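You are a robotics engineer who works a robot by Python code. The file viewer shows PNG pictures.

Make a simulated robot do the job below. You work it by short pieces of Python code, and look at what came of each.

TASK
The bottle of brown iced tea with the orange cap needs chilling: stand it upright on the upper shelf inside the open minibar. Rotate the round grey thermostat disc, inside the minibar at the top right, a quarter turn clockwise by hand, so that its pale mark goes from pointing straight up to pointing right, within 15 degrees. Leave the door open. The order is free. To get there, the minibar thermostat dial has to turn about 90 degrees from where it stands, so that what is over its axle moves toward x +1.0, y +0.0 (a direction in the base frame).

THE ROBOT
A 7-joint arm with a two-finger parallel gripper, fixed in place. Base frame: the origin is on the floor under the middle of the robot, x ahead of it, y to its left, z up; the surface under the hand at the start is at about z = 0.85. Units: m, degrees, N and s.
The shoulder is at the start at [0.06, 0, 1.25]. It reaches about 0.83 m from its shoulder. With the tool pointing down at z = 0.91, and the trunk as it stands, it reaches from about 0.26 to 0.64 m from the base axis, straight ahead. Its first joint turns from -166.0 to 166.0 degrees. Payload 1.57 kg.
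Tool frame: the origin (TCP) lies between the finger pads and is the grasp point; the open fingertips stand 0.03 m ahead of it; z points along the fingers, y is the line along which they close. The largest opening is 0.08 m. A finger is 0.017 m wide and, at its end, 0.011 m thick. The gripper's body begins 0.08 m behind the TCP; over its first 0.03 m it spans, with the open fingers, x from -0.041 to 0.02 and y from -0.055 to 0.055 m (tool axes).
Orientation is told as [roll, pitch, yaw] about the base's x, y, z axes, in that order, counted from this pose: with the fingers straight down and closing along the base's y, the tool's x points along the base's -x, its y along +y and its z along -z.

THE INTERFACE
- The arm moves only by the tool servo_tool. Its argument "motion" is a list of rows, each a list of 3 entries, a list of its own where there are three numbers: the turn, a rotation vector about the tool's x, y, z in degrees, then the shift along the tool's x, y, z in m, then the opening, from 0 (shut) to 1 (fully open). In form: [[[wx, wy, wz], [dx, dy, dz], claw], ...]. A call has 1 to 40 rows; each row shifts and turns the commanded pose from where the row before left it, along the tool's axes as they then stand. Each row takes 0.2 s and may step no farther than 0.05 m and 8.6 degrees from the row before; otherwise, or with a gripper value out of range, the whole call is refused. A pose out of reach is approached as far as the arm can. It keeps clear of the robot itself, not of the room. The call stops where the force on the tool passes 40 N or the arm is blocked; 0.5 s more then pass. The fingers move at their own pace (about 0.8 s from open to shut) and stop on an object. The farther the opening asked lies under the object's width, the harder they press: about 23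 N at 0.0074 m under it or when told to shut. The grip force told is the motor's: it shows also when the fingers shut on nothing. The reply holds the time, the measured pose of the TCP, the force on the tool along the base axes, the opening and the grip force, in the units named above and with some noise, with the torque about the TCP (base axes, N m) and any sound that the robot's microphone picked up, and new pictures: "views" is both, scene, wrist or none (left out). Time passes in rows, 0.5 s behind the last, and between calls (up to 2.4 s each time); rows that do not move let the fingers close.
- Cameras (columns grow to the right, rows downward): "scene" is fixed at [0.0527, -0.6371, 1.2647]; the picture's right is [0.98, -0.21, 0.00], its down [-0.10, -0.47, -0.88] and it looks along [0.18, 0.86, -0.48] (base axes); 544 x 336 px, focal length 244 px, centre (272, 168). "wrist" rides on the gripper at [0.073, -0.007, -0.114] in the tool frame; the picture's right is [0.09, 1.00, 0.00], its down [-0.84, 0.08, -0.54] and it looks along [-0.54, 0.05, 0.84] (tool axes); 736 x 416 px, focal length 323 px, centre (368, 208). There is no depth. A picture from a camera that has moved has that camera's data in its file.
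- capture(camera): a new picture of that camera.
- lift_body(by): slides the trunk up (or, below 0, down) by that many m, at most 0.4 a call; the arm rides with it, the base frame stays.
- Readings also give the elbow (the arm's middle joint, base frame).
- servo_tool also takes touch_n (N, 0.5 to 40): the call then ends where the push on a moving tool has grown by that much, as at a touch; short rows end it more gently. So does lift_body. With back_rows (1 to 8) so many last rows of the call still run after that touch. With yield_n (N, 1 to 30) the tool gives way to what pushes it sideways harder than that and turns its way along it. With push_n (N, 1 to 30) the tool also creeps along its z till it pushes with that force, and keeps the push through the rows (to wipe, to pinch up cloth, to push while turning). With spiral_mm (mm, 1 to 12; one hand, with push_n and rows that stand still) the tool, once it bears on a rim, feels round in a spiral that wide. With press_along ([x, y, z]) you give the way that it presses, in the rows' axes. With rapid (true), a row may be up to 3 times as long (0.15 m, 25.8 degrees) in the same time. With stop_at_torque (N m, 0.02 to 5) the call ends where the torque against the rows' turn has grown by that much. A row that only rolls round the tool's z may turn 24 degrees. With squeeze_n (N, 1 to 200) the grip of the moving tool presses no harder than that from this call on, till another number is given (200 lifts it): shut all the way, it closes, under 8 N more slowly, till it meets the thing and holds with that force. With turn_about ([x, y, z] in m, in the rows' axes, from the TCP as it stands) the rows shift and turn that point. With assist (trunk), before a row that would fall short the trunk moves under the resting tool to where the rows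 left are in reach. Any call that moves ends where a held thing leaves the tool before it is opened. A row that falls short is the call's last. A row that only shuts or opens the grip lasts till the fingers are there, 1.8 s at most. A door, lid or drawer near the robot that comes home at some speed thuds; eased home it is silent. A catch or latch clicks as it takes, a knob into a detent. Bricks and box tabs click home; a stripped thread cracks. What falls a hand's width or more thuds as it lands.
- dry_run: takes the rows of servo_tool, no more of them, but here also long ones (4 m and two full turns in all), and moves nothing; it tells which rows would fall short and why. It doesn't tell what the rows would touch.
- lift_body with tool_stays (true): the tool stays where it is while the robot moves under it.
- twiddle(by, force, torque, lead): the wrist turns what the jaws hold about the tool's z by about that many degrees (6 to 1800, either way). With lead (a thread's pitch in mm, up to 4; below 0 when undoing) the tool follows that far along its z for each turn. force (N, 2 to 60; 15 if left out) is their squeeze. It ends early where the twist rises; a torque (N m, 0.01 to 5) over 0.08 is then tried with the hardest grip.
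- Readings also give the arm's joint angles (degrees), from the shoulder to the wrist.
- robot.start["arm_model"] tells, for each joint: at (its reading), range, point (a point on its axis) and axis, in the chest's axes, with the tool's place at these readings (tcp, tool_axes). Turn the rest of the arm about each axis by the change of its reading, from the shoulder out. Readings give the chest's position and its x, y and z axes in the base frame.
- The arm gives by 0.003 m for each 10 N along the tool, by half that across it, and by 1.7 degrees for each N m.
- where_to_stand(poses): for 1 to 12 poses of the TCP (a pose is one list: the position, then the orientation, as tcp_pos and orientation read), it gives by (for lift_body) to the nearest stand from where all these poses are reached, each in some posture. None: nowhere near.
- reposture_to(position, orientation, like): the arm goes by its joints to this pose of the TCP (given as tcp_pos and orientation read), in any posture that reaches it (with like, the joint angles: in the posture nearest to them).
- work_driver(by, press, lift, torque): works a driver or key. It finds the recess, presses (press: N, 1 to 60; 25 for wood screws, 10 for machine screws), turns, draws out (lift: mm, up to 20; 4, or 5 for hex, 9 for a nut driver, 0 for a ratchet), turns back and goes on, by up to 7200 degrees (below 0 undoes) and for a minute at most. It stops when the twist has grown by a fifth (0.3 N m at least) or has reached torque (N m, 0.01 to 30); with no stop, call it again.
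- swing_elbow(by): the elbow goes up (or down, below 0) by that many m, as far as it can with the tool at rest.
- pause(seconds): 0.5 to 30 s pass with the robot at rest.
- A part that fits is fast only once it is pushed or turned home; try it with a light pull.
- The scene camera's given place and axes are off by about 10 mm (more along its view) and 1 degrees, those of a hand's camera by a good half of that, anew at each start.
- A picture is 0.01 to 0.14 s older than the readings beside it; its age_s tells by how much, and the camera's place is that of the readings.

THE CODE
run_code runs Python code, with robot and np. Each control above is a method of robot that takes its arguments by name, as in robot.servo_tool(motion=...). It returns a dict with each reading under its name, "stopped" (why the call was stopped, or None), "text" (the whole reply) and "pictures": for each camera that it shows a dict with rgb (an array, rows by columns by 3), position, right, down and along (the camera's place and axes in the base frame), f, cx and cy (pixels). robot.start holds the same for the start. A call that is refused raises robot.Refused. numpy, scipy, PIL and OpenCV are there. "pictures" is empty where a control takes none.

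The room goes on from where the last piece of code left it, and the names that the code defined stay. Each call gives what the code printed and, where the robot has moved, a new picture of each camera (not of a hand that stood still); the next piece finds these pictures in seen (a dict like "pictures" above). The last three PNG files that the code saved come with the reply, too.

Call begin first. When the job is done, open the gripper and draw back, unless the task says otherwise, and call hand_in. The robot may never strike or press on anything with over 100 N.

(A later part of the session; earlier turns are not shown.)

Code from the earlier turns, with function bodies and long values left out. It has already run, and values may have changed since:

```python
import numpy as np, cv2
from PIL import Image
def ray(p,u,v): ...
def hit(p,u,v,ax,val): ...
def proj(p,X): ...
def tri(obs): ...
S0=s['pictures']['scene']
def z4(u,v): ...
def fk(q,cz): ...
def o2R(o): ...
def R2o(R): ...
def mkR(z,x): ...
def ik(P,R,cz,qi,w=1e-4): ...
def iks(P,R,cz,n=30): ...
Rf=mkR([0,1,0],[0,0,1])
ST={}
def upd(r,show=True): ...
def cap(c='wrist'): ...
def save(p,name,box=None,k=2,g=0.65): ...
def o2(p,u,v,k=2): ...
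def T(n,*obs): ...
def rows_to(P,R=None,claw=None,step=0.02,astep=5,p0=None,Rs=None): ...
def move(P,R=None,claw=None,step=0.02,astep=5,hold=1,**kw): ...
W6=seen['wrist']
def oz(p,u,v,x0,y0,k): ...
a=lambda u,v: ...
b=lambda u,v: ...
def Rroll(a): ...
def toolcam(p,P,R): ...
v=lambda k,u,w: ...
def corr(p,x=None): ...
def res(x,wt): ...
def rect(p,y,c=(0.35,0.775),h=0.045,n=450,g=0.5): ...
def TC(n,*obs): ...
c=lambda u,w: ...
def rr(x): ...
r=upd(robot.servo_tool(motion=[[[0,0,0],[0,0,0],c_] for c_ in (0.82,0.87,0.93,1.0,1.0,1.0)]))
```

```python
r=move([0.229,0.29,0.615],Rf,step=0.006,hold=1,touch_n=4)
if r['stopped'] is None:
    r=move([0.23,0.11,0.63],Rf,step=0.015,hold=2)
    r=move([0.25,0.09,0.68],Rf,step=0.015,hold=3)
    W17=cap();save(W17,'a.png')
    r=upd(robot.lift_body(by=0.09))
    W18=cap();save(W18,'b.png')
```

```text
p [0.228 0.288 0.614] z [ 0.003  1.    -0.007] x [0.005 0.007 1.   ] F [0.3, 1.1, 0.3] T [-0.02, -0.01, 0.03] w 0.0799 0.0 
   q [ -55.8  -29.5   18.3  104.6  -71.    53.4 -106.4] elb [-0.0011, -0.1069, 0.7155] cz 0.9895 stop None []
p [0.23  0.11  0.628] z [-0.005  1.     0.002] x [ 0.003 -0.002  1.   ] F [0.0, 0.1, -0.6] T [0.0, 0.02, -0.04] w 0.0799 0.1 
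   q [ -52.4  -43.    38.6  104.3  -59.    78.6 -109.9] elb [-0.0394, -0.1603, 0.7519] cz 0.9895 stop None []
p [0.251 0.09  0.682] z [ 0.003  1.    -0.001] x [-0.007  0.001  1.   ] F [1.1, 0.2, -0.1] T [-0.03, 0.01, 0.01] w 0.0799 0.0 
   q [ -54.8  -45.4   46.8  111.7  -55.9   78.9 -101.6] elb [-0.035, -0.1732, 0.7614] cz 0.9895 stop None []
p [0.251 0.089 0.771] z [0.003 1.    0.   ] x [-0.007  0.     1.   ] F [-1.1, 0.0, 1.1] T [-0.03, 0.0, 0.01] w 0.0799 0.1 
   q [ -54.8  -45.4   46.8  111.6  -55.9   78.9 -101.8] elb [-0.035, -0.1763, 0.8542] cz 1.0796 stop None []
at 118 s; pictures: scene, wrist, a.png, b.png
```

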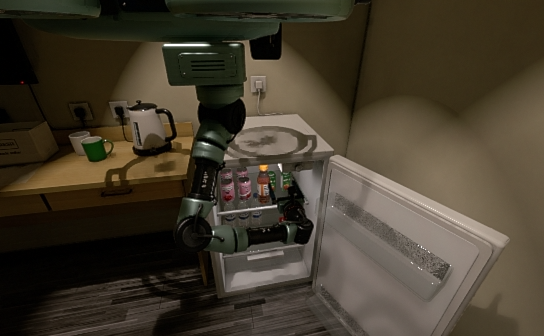

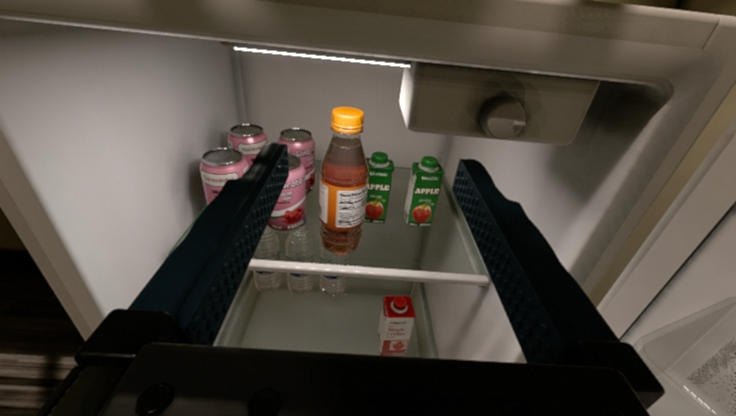

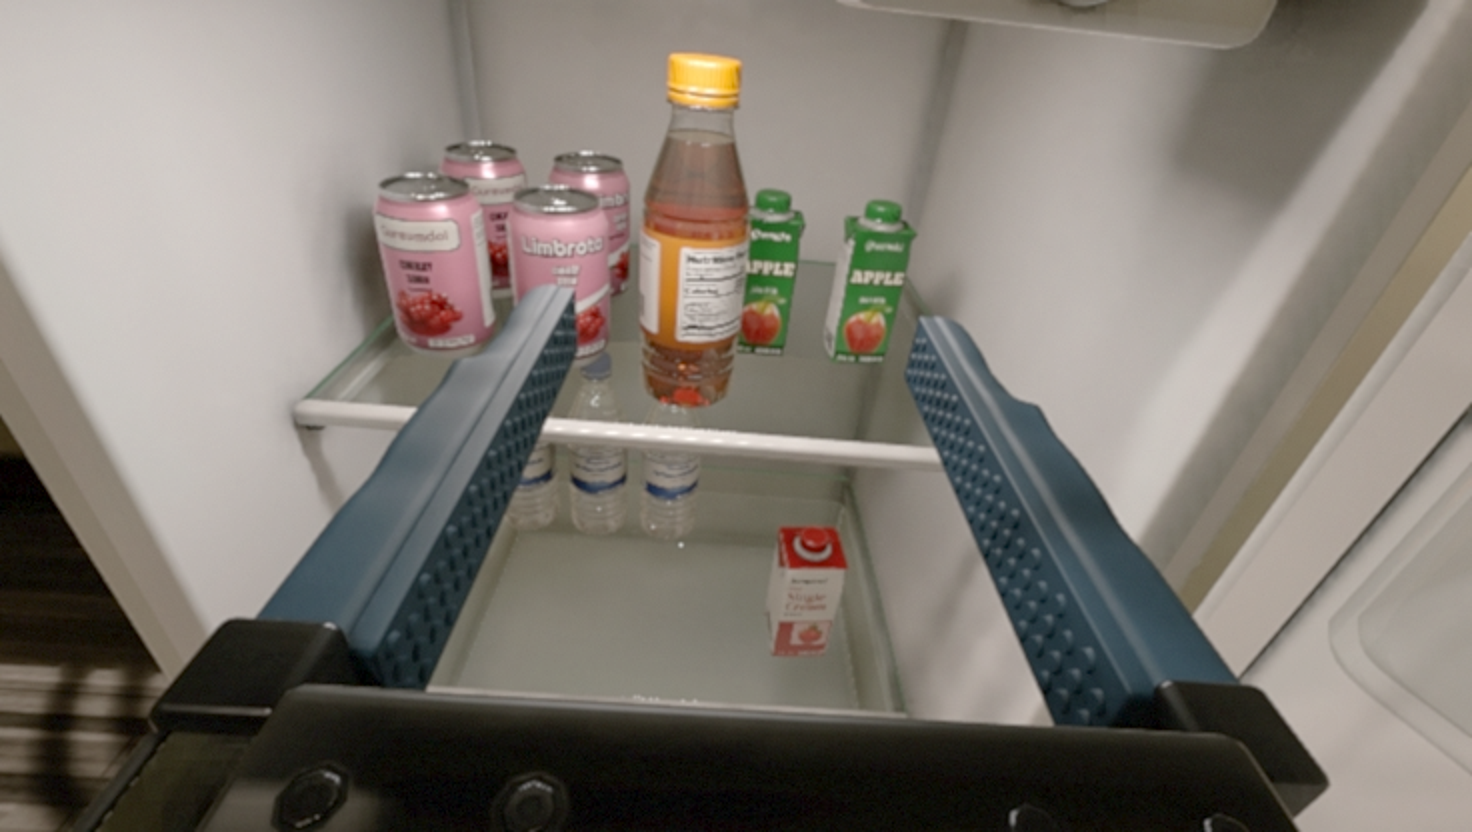

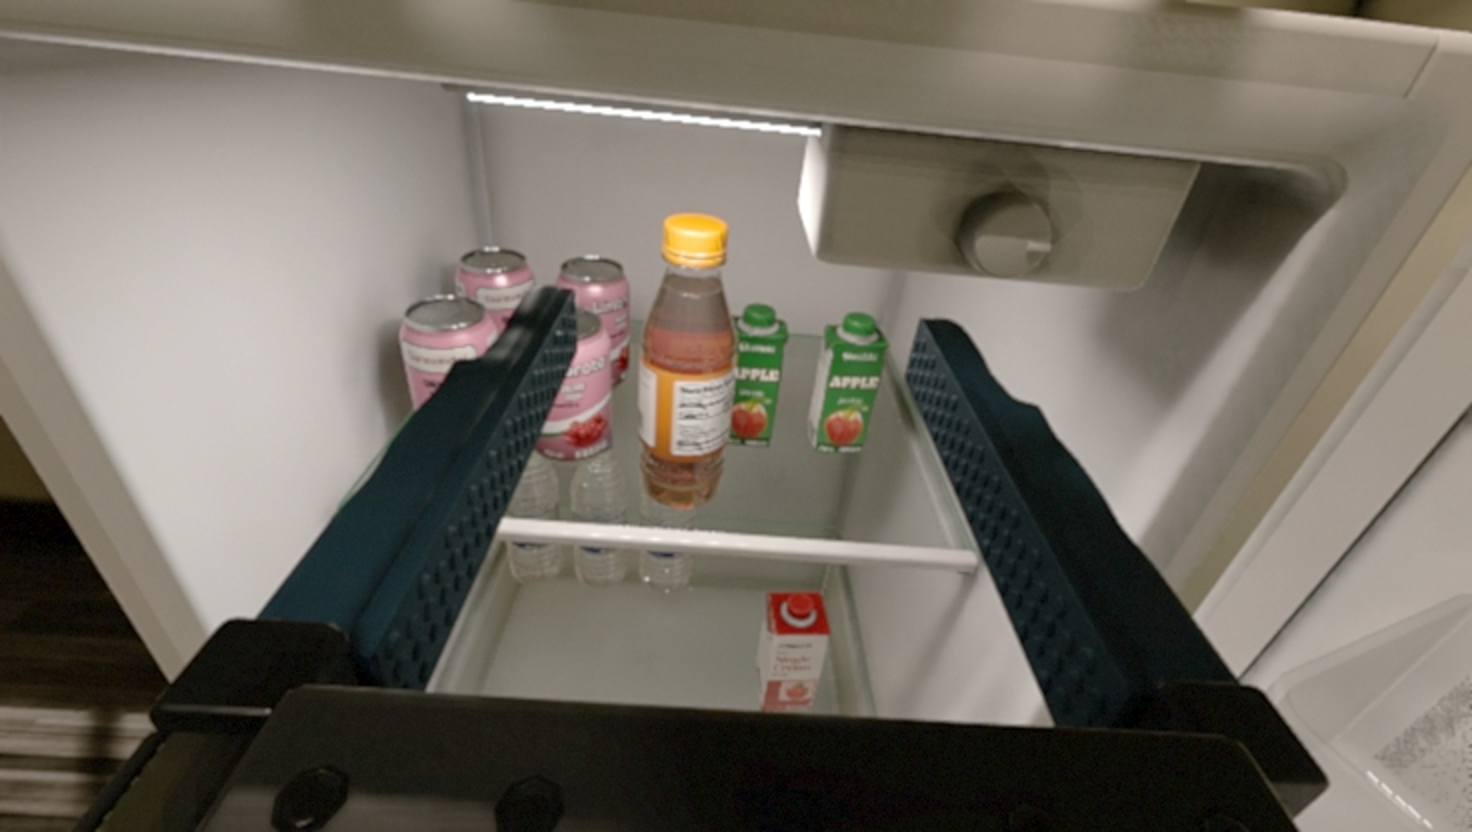

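```python
r=upd(robot.lift_body(by=0.38))
r=upd(robot.pause(seconds=2))
S9=cap('scene')
g=lambda p:np.clip((p['rgb']/255.)**0.6*255,0,255).astype(np.uint8)
Image.fromarray(np.vstack([g(S0)[80:],g(S9)[80:]])).resize((1360,1280),Image.BICUBIC).save('a.png')
Image.fromarray(np.hstack([rect(W6,0.212,n=500),rect(W18,0.212,n=500)])).save('b.png')
TC('bottle cap now',o2(W17,705,60),o2(W18,696,222))
```

```text
p [0.252 0.089 1.15 ] z [ 0.003  1.    -0.   ] x [-0.005  0.     1.   ] F [0.4, 0.0, 0.6] T [-0.02, 0.03, 0.0] w 0.0799 0.0 
   q [ -54.8  -45.5   46.8  111.9  -55.8   78.9 -101.6] elb [-0.037, -0.1757, 1.2315] cz 1.458 stop None []
p [0.251 0.09  1.151] z [ 0.005  1.    -0.   ] x [-0.007  0.     1.   ] F [0.4, -0.1, 0.4] T [0.03, -0.01, 0.01] w 0.0799 0.1 
   q [ -54.7  -45.6   46.9  112.1  -55.8   78.9 -101.5] elb [-0.0368, -0.1765, 1.2363] cz 1.458 stop None []
bottle cap now [0.225 0.374 0.719] [array([-0.4, -0. ]), array([0.3, 0. ])]
at 125 s; pictures: scene, wrist, a.png, b.png
```

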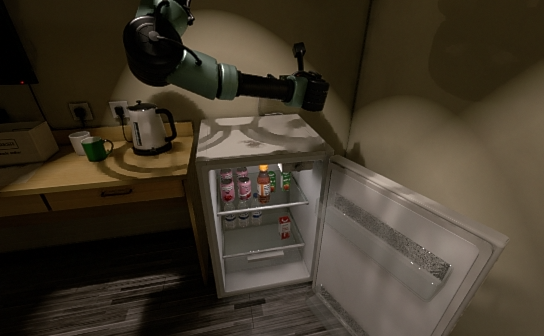

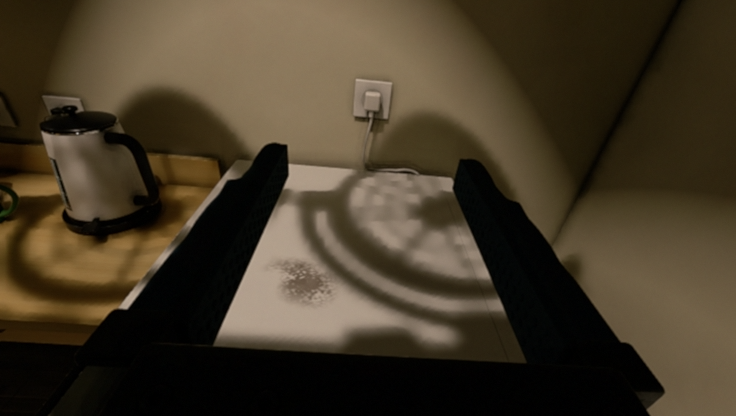

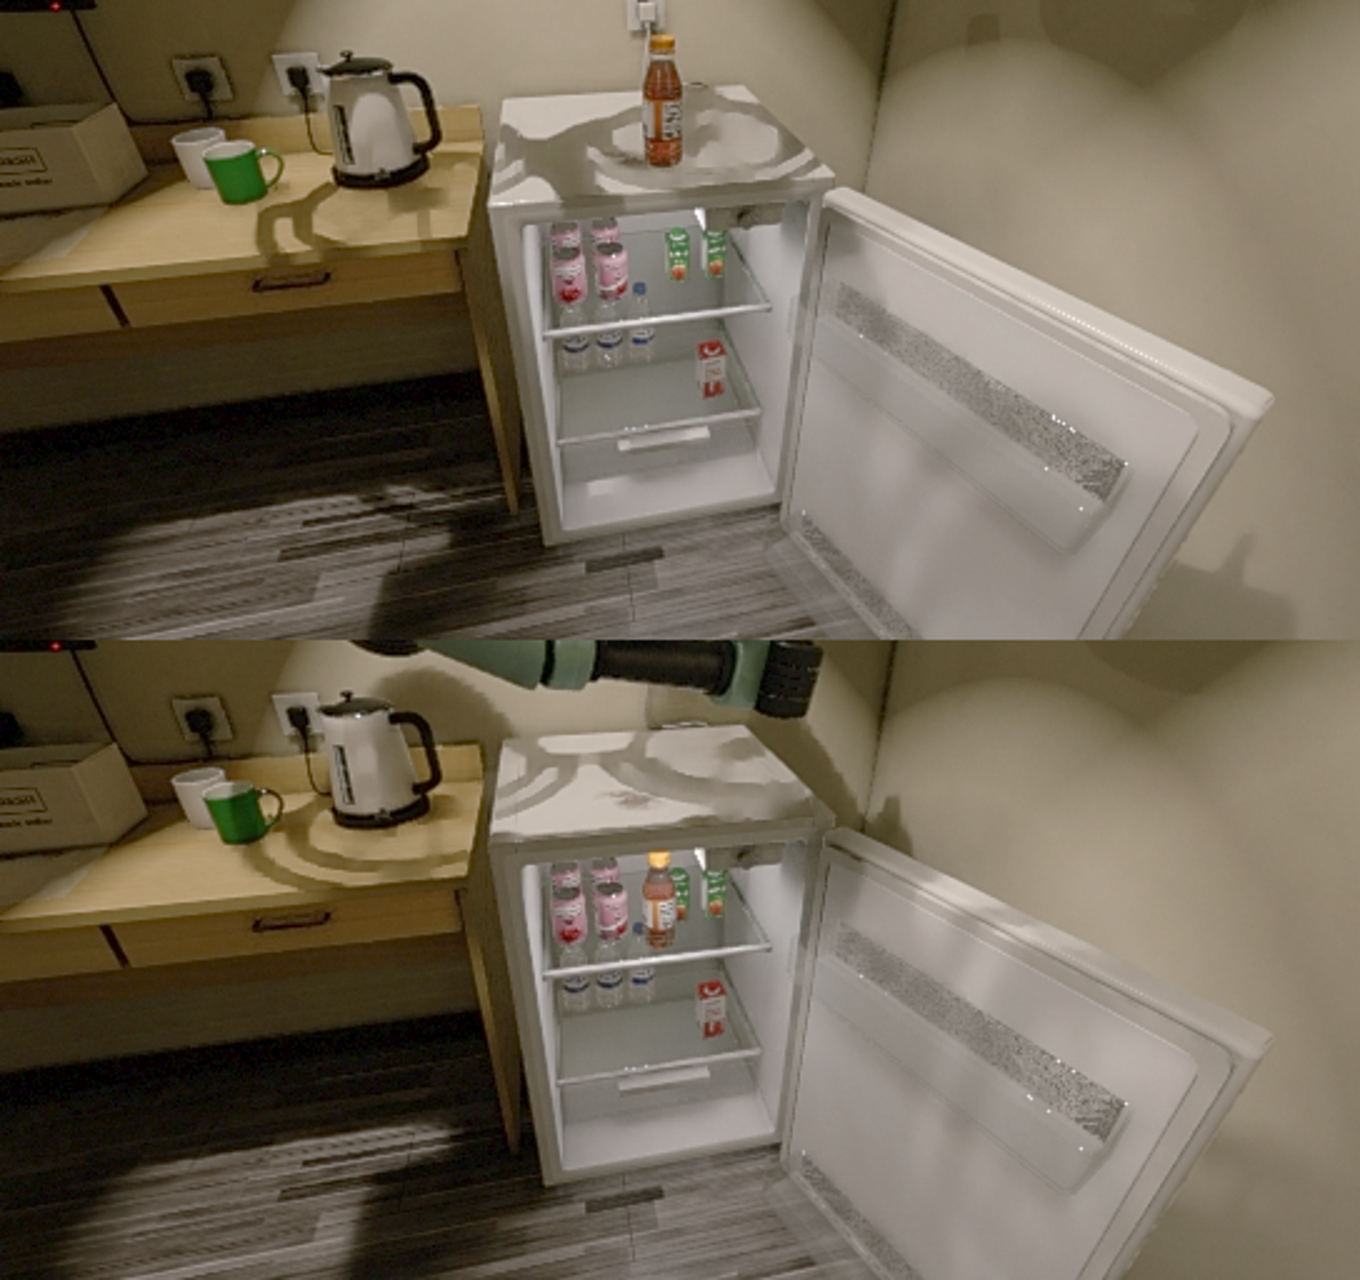

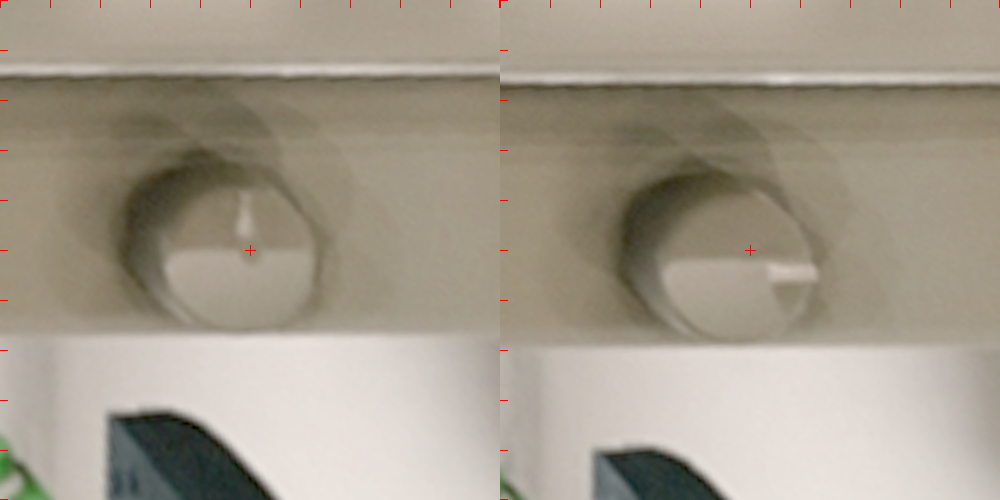

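Request:
hand_in()

```text
Handed in.
```

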